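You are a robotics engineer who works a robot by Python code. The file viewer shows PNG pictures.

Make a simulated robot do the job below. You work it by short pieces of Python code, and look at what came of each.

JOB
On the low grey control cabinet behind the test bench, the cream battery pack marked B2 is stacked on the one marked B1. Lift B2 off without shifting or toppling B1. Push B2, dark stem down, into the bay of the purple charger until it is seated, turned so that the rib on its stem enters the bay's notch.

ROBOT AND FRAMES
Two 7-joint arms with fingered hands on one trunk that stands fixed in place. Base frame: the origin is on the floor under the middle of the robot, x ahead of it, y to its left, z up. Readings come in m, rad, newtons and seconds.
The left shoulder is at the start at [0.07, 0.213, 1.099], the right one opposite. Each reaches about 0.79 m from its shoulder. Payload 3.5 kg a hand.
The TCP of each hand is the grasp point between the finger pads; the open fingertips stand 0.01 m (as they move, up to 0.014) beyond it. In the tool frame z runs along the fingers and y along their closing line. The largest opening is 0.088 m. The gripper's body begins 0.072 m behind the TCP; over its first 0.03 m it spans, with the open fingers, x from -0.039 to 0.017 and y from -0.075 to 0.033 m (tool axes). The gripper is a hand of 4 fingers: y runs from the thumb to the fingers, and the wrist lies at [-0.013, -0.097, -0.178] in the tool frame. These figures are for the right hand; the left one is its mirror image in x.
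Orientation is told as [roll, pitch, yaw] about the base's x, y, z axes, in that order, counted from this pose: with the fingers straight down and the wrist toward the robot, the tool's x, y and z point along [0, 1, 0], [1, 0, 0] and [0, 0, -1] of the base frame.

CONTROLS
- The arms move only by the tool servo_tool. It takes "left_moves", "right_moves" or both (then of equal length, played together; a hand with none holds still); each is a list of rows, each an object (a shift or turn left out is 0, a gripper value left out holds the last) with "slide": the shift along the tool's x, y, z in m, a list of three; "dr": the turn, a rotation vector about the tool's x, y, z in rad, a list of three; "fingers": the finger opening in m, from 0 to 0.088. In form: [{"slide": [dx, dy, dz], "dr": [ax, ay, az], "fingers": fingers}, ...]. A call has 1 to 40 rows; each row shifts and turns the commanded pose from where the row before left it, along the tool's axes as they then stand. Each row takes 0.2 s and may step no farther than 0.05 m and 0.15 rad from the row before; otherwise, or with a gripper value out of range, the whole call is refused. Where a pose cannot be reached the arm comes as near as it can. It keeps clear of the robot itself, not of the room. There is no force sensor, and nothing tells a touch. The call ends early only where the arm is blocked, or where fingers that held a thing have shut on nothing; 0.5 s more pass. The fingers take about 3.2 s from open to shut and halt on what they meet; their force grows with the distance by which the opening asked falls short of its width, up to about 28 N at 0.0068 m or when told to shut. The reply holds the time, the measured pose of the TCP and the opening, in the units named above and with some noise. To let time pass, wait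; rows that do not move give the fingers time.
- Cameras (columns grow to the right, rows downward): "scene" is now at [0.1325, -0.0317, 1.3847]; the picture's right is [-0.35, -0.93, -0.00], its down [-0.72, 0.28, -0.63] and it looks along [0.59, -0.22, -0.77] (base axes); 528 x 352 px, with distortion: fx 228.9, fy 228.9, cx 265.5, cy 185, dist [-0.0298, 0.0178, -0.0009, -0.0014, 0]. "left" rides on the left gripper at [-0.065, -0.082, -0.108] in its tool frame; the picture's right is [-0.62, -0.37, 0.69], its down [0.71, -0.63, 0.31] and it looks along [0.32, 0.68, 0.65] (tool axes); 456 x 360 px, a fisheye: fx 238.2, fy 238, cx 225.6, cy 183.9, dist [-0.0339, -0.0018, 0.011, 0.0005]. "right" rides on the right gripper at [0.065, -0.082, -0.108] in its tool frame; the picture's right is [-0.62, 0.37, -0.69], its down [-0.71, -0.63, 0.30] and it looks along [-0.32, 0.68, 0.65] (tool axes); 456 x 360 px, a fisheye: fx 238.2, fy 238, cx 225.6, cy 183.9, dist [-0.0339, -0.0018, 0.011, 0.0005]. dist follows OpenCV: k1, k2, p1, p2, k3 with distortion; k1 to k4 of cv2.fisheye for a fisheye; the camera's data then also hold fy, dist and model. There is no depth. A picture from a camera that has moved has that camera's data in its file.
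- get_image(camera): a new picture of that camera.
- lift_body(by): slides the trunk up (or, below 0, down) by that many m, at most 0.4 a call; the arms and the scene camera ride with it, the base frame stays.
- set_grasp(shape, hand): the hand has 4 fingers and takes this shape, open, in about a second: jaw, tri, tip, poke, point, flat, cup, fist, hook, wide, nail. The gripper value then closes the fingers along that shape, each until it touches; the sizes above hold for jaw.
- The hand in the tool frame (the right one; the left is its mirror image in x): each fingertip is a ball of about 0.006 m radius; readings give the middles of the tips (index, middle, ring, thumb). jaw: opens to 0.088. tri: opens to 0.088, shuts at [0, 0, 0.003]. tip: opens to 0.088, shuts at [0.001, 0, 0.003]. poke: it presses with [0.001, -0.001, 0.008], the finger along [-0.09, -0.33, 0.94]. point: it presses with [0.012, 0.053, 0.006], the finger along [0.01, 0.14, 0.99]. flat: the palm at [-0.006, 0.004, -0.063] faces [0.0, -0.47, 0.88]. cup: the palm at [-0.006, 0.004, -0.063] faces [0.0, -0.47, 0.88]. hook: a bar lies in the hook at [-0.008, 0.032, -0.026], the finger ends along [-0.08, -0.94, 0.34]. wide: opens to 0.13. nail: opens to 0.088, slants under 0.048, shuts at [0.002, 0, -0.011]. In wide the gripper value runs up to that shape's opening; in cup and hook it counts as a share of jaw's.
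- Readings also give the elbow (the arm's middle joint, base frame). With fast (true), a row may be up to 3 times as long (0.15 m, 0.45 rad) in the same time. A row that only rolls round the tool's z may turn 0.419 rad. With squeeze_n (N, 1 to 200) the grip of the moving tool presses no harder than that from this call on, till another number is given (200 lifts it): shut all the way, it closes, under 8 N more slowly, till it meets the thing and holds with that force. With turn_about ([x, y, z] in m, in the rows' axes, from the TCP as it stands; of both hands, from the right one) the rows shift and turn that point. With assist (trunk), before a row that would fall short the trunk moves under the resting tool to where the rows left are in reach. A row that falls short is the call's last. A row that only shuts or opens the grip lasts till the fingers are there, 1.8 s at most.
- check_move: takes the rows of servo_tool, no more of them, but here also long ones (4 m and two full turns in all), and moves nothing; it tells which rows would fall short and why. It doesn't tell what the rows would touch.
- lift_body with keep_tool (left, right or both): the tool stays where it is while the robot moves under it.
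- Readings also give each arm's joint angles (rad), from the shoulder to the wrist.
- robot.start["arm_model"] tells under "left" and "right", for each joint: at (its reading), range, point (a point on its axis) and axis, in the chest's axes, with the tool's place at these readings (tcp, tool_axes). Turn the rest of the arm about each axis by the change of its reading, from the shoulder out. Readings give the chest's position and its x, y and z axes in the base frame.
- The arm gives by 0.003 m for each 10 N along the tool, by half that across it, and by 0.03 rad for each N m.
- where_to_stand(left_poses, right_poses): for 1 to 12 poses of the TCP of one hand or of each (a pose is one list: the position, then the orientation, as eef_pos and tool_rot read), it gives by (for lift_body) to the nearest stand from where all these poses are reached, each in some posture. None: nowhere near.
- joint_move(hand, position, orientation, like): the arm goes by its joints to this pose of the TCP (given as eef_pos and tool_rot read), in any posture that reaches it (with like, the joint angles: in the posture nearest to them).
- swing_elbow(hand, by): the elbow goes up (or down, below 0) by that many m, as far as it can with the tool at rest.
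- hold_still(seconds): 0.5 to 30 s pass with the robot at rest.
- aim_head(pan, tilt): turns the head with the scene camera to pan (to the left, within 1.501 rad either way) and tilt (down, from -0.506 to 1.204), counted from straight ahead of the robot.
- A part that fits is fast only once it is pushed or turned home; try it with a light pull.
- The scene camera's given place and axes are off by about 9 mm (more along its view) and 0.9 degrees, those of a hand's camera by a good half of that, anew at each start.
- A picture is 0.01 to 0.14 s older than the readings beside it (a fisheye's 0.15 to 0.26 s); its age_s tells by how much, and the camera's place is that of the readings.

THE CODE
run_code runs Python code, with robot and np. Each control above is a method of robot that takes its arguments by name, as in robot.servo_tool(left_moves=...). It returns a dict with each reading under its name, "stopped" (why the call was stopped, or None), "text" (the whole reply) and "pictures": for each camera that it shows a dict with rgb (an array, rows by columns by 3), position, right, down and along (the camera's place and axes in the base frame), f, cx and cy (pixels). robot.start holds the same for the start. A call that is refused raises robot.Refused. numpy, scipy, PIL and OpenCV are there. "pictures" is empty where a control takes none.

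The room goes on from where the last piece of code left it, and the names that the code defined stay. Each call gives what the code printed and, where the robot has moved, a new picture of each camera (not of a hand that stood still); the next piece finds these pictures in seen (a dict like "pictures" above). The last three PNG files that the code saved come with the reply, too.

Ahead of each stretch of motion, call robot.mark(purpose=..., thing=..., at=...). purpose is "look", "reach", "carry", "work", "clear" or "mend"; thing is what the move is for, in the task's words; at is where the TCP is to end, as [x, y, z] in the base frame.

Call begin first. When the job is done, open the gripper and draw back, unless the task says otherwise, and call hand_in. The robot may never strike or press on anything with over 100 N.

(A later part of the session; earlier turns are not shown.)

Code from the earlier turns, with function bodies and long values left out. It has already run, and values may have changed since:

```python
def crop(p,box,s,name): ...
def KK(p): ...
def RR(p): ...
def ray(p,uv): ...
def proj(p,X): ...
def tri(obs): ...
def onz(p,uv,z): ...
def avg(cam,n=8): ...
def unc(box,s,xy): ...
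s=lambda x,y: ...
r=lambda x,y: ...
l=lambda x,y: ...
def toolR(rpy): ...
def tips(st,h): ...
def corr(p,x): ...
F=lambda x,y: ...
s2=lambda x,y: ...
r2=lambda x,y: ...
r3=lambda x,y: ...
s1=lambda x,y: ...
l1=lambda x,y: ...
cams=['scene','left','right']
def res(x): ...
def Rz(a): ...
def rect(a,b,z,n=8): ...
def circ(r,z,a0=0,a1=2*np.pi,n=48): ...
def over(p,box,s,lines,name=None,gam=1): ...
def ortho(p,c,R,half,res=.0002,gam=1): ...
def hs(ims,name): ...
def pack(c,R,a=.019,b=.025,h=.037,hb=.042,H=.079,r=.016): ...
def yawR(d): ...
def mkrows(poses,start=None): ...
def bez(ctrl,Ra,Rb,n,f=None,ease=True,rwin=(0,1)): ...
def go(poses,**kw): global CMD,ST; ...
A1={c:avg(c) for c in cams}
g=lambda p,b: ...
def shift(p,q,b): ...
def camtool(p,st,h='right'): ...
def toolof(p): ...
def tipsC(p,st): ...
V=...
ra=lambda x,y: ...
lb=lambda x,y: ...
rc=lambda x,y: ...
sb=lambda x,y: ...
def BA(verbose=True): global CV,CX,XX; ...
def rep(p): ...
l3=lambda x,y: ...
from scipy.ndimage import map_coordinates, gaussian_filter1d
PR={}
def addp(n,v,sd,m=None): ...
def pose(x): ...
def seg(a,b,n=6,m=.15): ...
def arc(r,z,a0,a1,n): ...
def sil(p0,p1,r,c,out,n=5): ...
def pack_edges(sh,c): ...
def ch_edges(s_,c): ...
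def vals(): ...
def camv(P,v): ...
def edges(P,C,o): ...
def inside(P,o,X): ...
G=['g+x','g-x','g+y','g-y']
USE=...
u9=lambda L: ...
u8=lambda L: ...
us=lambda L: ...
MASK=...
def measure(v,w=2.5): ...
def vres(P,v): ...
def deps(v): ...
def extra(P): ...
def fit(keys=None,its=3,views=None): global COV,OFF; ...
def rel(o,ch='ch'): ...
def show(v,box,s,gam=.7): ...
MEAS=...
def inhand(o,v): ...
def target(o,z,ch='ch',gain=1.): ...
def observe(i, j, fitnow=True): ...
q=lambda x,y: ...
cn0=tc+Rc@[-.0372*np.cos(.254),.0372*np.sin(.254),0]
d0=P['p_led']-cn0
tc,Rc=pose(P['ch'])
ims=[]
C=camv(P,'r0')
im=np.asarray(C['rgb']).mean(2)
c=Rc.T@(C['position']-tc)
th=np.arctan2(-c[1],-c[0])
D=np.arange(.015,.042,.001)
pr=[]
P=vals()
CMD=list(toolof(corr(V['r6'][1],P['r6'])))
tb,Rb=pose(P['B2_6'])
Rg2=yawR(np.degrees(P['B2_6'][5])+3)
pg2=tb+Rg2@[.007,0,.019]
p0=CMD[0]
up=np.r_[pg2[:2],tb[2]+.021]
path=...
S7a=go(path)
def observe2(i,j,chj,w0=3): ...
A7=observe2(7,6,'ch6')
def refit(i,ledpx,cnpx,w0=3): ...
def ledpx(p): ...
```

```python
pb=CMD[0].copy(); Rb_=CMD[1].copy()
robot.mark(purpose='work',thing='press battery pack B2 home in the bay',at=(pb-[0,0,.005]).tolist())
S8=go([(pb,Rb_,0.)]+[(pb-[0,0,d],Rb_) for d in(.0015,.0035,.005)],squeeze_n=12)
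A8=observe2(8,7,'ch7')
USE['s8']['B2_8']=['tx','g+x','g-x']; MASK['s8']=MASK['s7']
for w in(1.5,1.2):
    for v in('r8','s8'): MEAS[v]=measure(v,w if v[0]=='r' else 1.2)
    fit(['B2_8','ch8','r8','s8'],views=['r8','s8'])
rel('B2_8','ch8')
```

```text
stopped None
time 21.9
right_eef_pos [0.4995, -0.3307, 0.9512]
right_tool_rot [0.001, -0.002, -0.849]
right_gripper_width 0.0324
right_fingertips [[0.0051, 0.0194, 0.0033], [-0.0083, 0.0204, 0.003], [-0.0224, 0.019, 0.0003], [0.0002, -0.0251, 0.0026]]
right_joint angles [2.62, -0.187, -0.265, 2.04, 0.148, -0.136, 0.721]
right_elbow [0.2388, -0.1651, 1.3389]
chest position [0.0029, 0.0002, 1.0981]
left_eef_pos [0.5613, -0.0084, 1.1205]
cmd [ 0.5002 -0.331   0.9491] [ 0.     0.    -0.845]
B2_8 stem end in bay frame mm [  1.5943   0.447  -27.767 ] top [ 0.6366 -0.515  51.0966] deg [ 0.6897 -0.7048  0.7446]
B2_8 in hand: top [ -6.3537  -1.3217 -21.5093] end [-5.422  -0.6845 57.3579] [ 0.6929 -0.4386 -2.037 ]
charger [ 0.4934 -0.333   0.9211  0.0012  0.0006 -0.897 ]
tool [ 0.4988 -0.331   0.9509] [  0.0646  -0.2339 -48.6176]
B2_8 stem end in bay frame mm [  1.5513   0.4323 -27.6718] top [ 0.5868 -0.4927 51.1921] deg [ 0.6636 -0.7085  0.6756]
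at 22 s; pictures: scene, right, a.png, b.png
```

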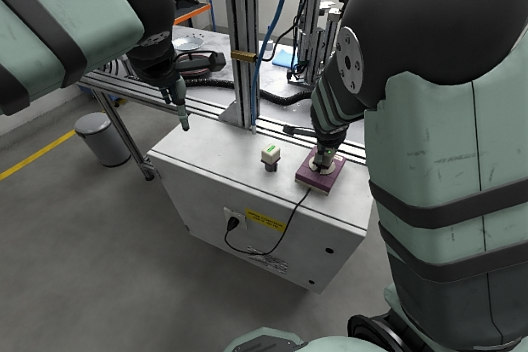

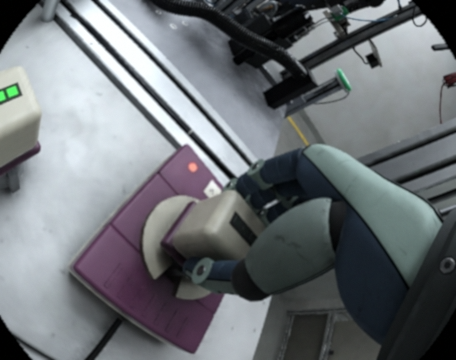

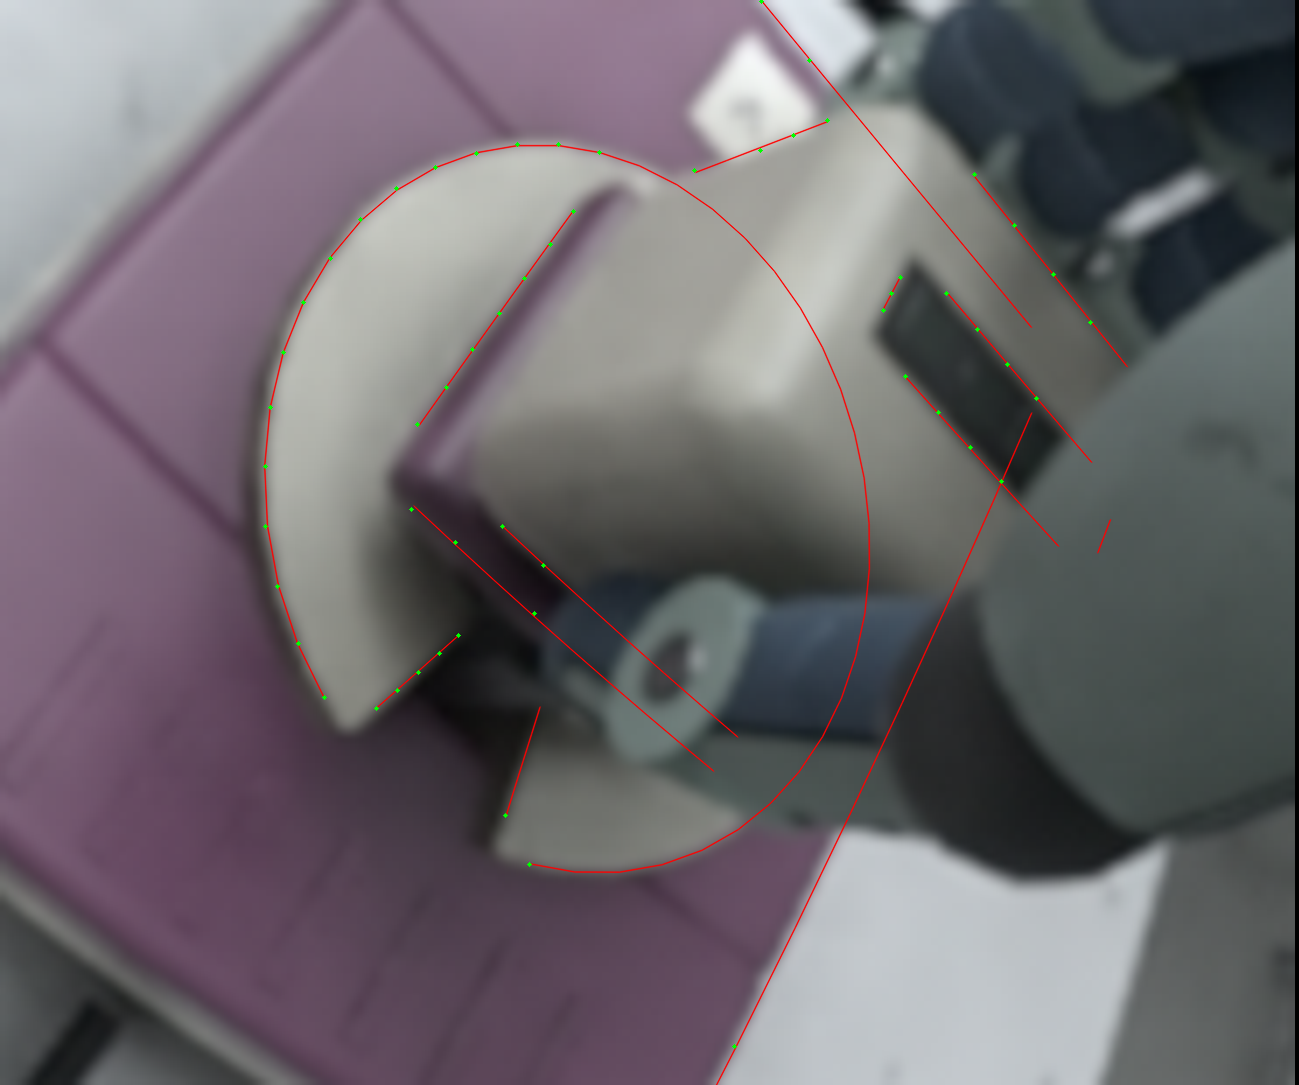

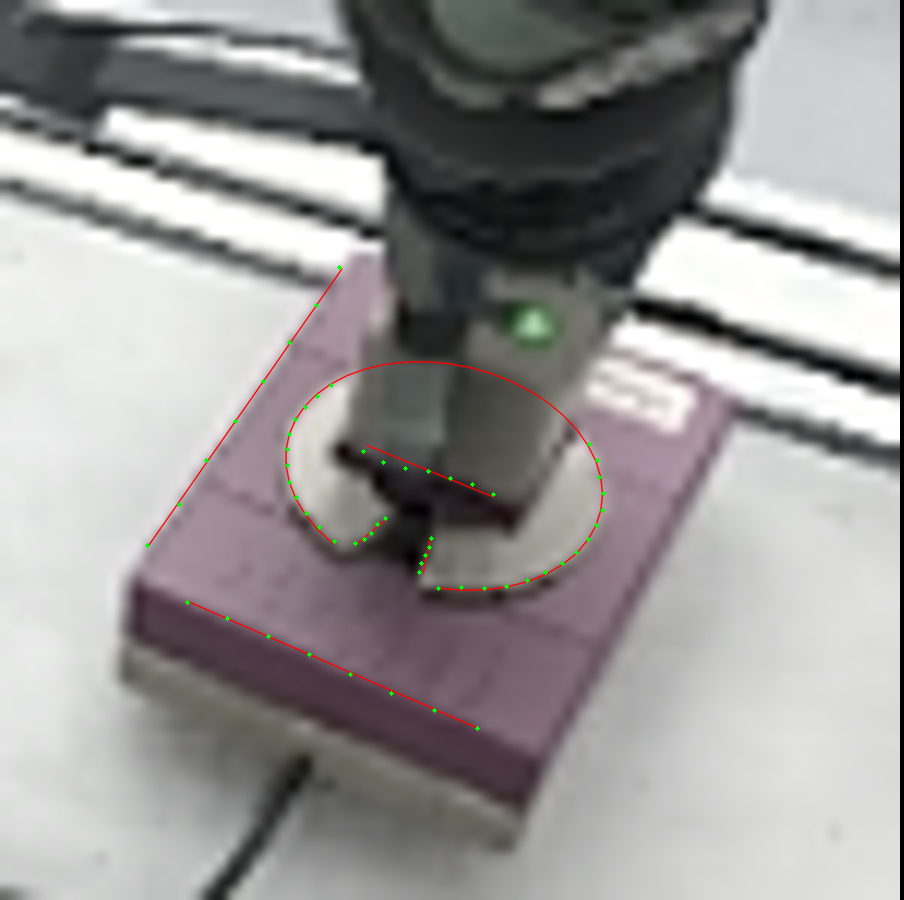

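```python
robot.mark(purpose='work',thing='light pull on battery pack B2 to check that it is seated',at=(pb+[0,0,.0025]).tolist())
S9=go([(pb+[0,0,d],Rb_) for d in(-.003,0,.0015,.0025)])
A9=observe2(9,8,'ch8',w0=4)
USE['s9']['B2_9']=['tx','g+x','g-x']; MASK['s9']=MASK['s7']; PR['ch9'][2][3:5]=.02
for w in(2,1.5,1.2):
    for v in('r9','s9'): MEAS[v]=measure(v,w if v[0]=='r' else 1.2)
    fit(['B2_9','ch9','r9','s9'],views=['r9','s9'])
rel('B2_9','ch9'); print(vals()['ch9'],vals()['B2_9'],vals()['B2_8'])
hs([show('r9',(105,150,290,330),6)],'a.png')
```

```text
stopped None
time 23.2
right_eef_pos [0.4988, -0.3304, 0.9515]
right_tool_rot [-0.004, 0.004, -0.846]
right_gripper_width 0.0322
right_fingertips [[0.0051, 0.0194, 0.0033], [-0.0083, 0.0204, 0.003], [-0.0224, 0.019, 0.0003], [0.0002, -0.0251, 0.0026]]
right_joint angles [2.628, -0.187, -0.265, 2.044, 0.147, -0.148, 0.716]
right_elbow [0.238, -0.1641, 1.3391]
chest position [0.0041, -0.0005, 1.0996]
left_eef_pos [0.5627, -0.009, 1.1206]
cmd [ 0.5002 -0.331   0.9566] [ 0.     0.    -0.845]
B2_9 stem end in bay frame mm [  1.0324   0.4699 -27.3105] top [ 0.46   -0.2267 51.5596] deg [ 0.5033 -0.4192  0.3855]
B2_9 in hand: top [ -6.0339  -1.6284 -20.9302] end [-5.1461 -0.7315 57.935 ] [ 0.6719 -0.6237 -2.4192]
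charger [ 0.4925 -0.3325  0.9209  0.0014  0.0008 -0.8964]
tool [ 0.4987 -0.3303  0.9521] [ -0.0705   0.2501 -48.5469]
B2_9 stem end in bay frame mm [  1.063    0.3563 -27.2904] top [ 0.4505 -0.113  51.5811] deg [ 0.3385 -0.4468  0.3126]
[ 0.4925 -0.3325  0.9209  0.0038  0.0013 -0.8952] [ 0.4926 -0.3331  0.9725  0.0097 -0.0065 -0.8898] [ 0.4934 -0.334   0.9723  0.0126 -0.0118 -0.8845]
at 23 s; pictures: scene, b.png, a.png
```

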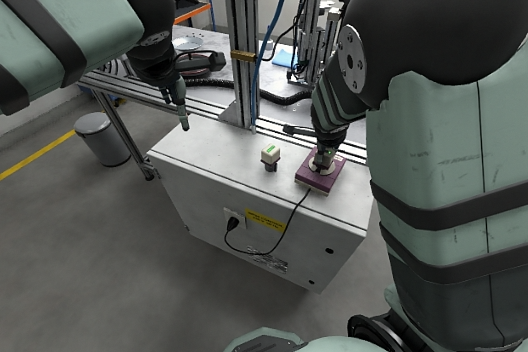

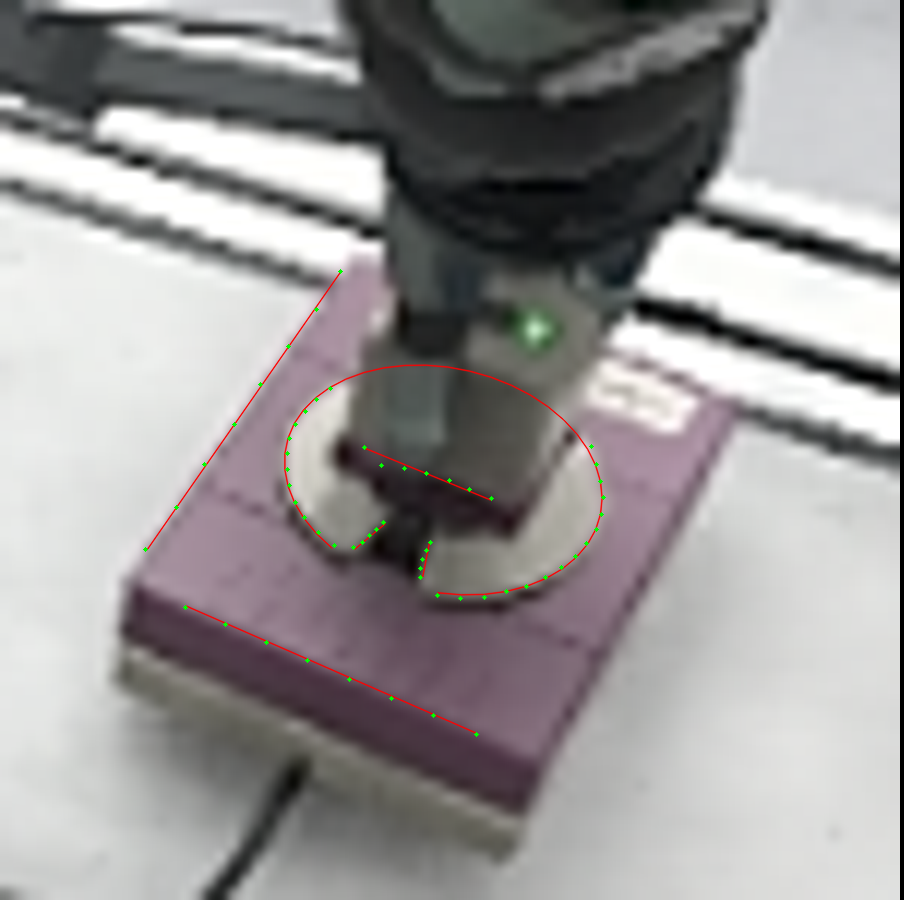

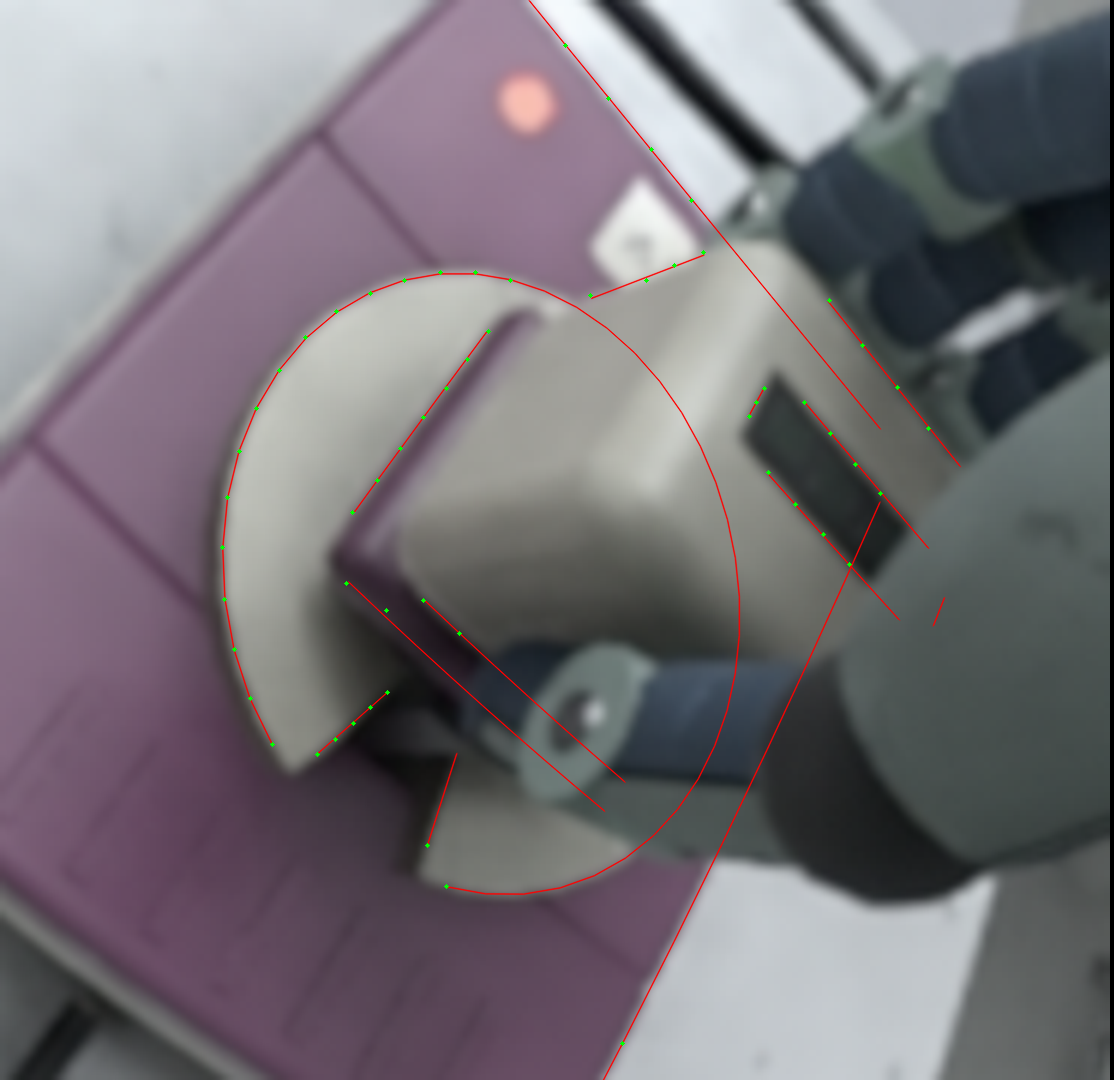

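```python
pe=pb+[-.04,.01,.14]
robot.mark(purpose='clear',thing='battery pack B2',at=pe.tolist())
pn=pb-[0,0,.001]
path=[(pn,Rb_),(pn,Rb_,.066)]+bez([pn,pn+[0,0,.07],pn+[0,0,.10],pe],Rb_,Rb_,9,f=.08)
ck=robot.check_move(right_moves=mkrows(path))['text']; print(ck)
if ck.startswith('every'):
    S10=go(path)
    A10={c:avg(c) for c in cams}
    print('B1 scene',shift(A1['scene'],A10['scene'],(256,160,286,178)),'cabinet',shift(A1['scene'],A10['scene'],(150,175,280,250)),'B1 left',shift(A1['left'],A10['left'],(402,143,442,165)))
    over(A10['scene'],(240,105,370,205),8,[],'a.png'); over(A10['right'],(40,150,220,320),6,[],'b.png',gam=.7)
    hs([over(A[c],b,8,[]) for c,b in(('scene',(250,135,295,180)),('left',(395,105,450,170))) for A in(A1,A10)],'c.png')
```

```text
every row is in reach
right fingertips at the last pose, as now bent (base frame): [[0.476, -0.332, 1.089], [0.466, -0.341, 1.089], [0.455, -0.351, 1.092], [0.443, -0.302, 1.09]]
stopped None
time 28.1
right_eef_pos [0.4607, -0.3203, 1.0925]
right_tool_rot [-0.002, 0.002, -0.846]
right_gripper_width 0.0811
right_fingertips [[0.0059, 0.0458, 0.003], [-0.009, 0.046, 0.0022], [-0.0233, 0.0466, 0.0002], [0.0006, -0.0469, 0.0018]]
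right_joint angles [2.92, 0.457, 0.499, 1.944, 1.248, -0.342, 0.23]
right_elbow [0.1536, -0.3324, 1.3566]
chest position [0.0024, -0.0014, 1.098]
left_eef_pos [0.5627, -0.0094, 1.1205]
cmd [ 0.4602 -0.321   1.0941] [ 0.     0.    -0.845]
B1 scene (0.986, array([-0.1457, -0.1583], dtype=float32)) cabinet (0.984, array([-0.0716, -0.0841], dtype=float32)) B1 left (0.994, array([-0.0994, -0.0881], dtype=float32))
at 28 s; pictures: scene, right, a.png, b.png, c.png
```

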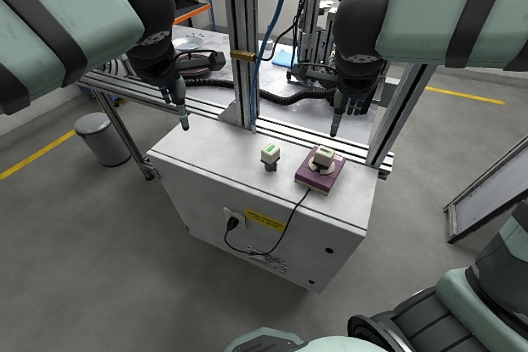

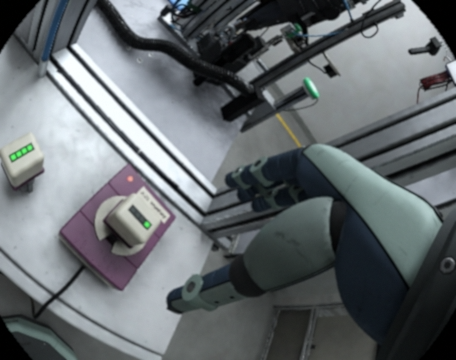

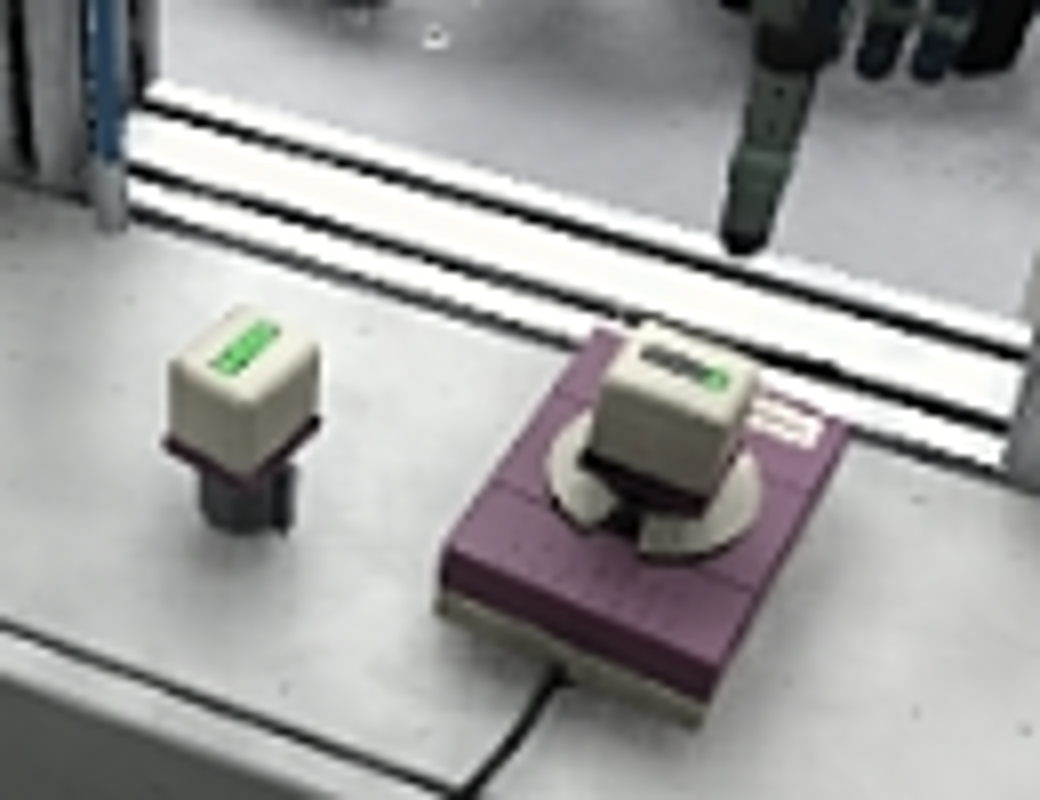

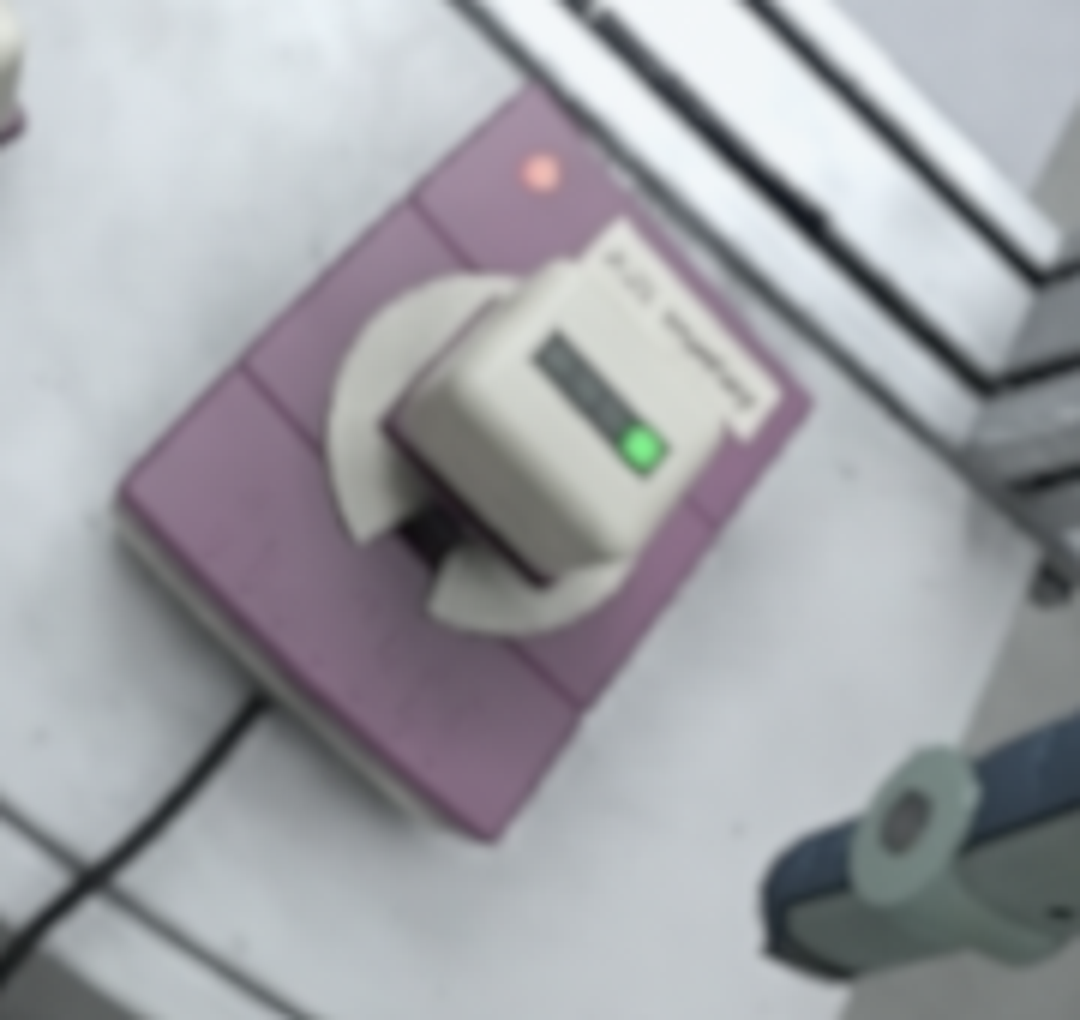

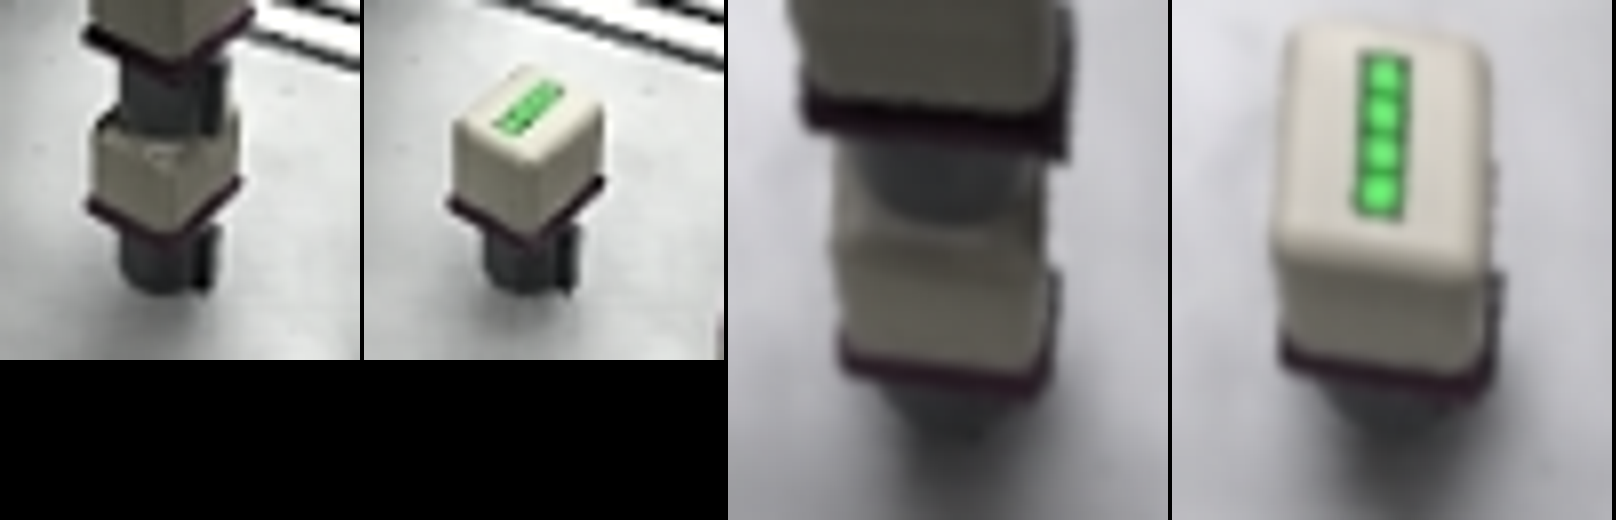

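Request:
hand_in()

```text
Handed in.
```

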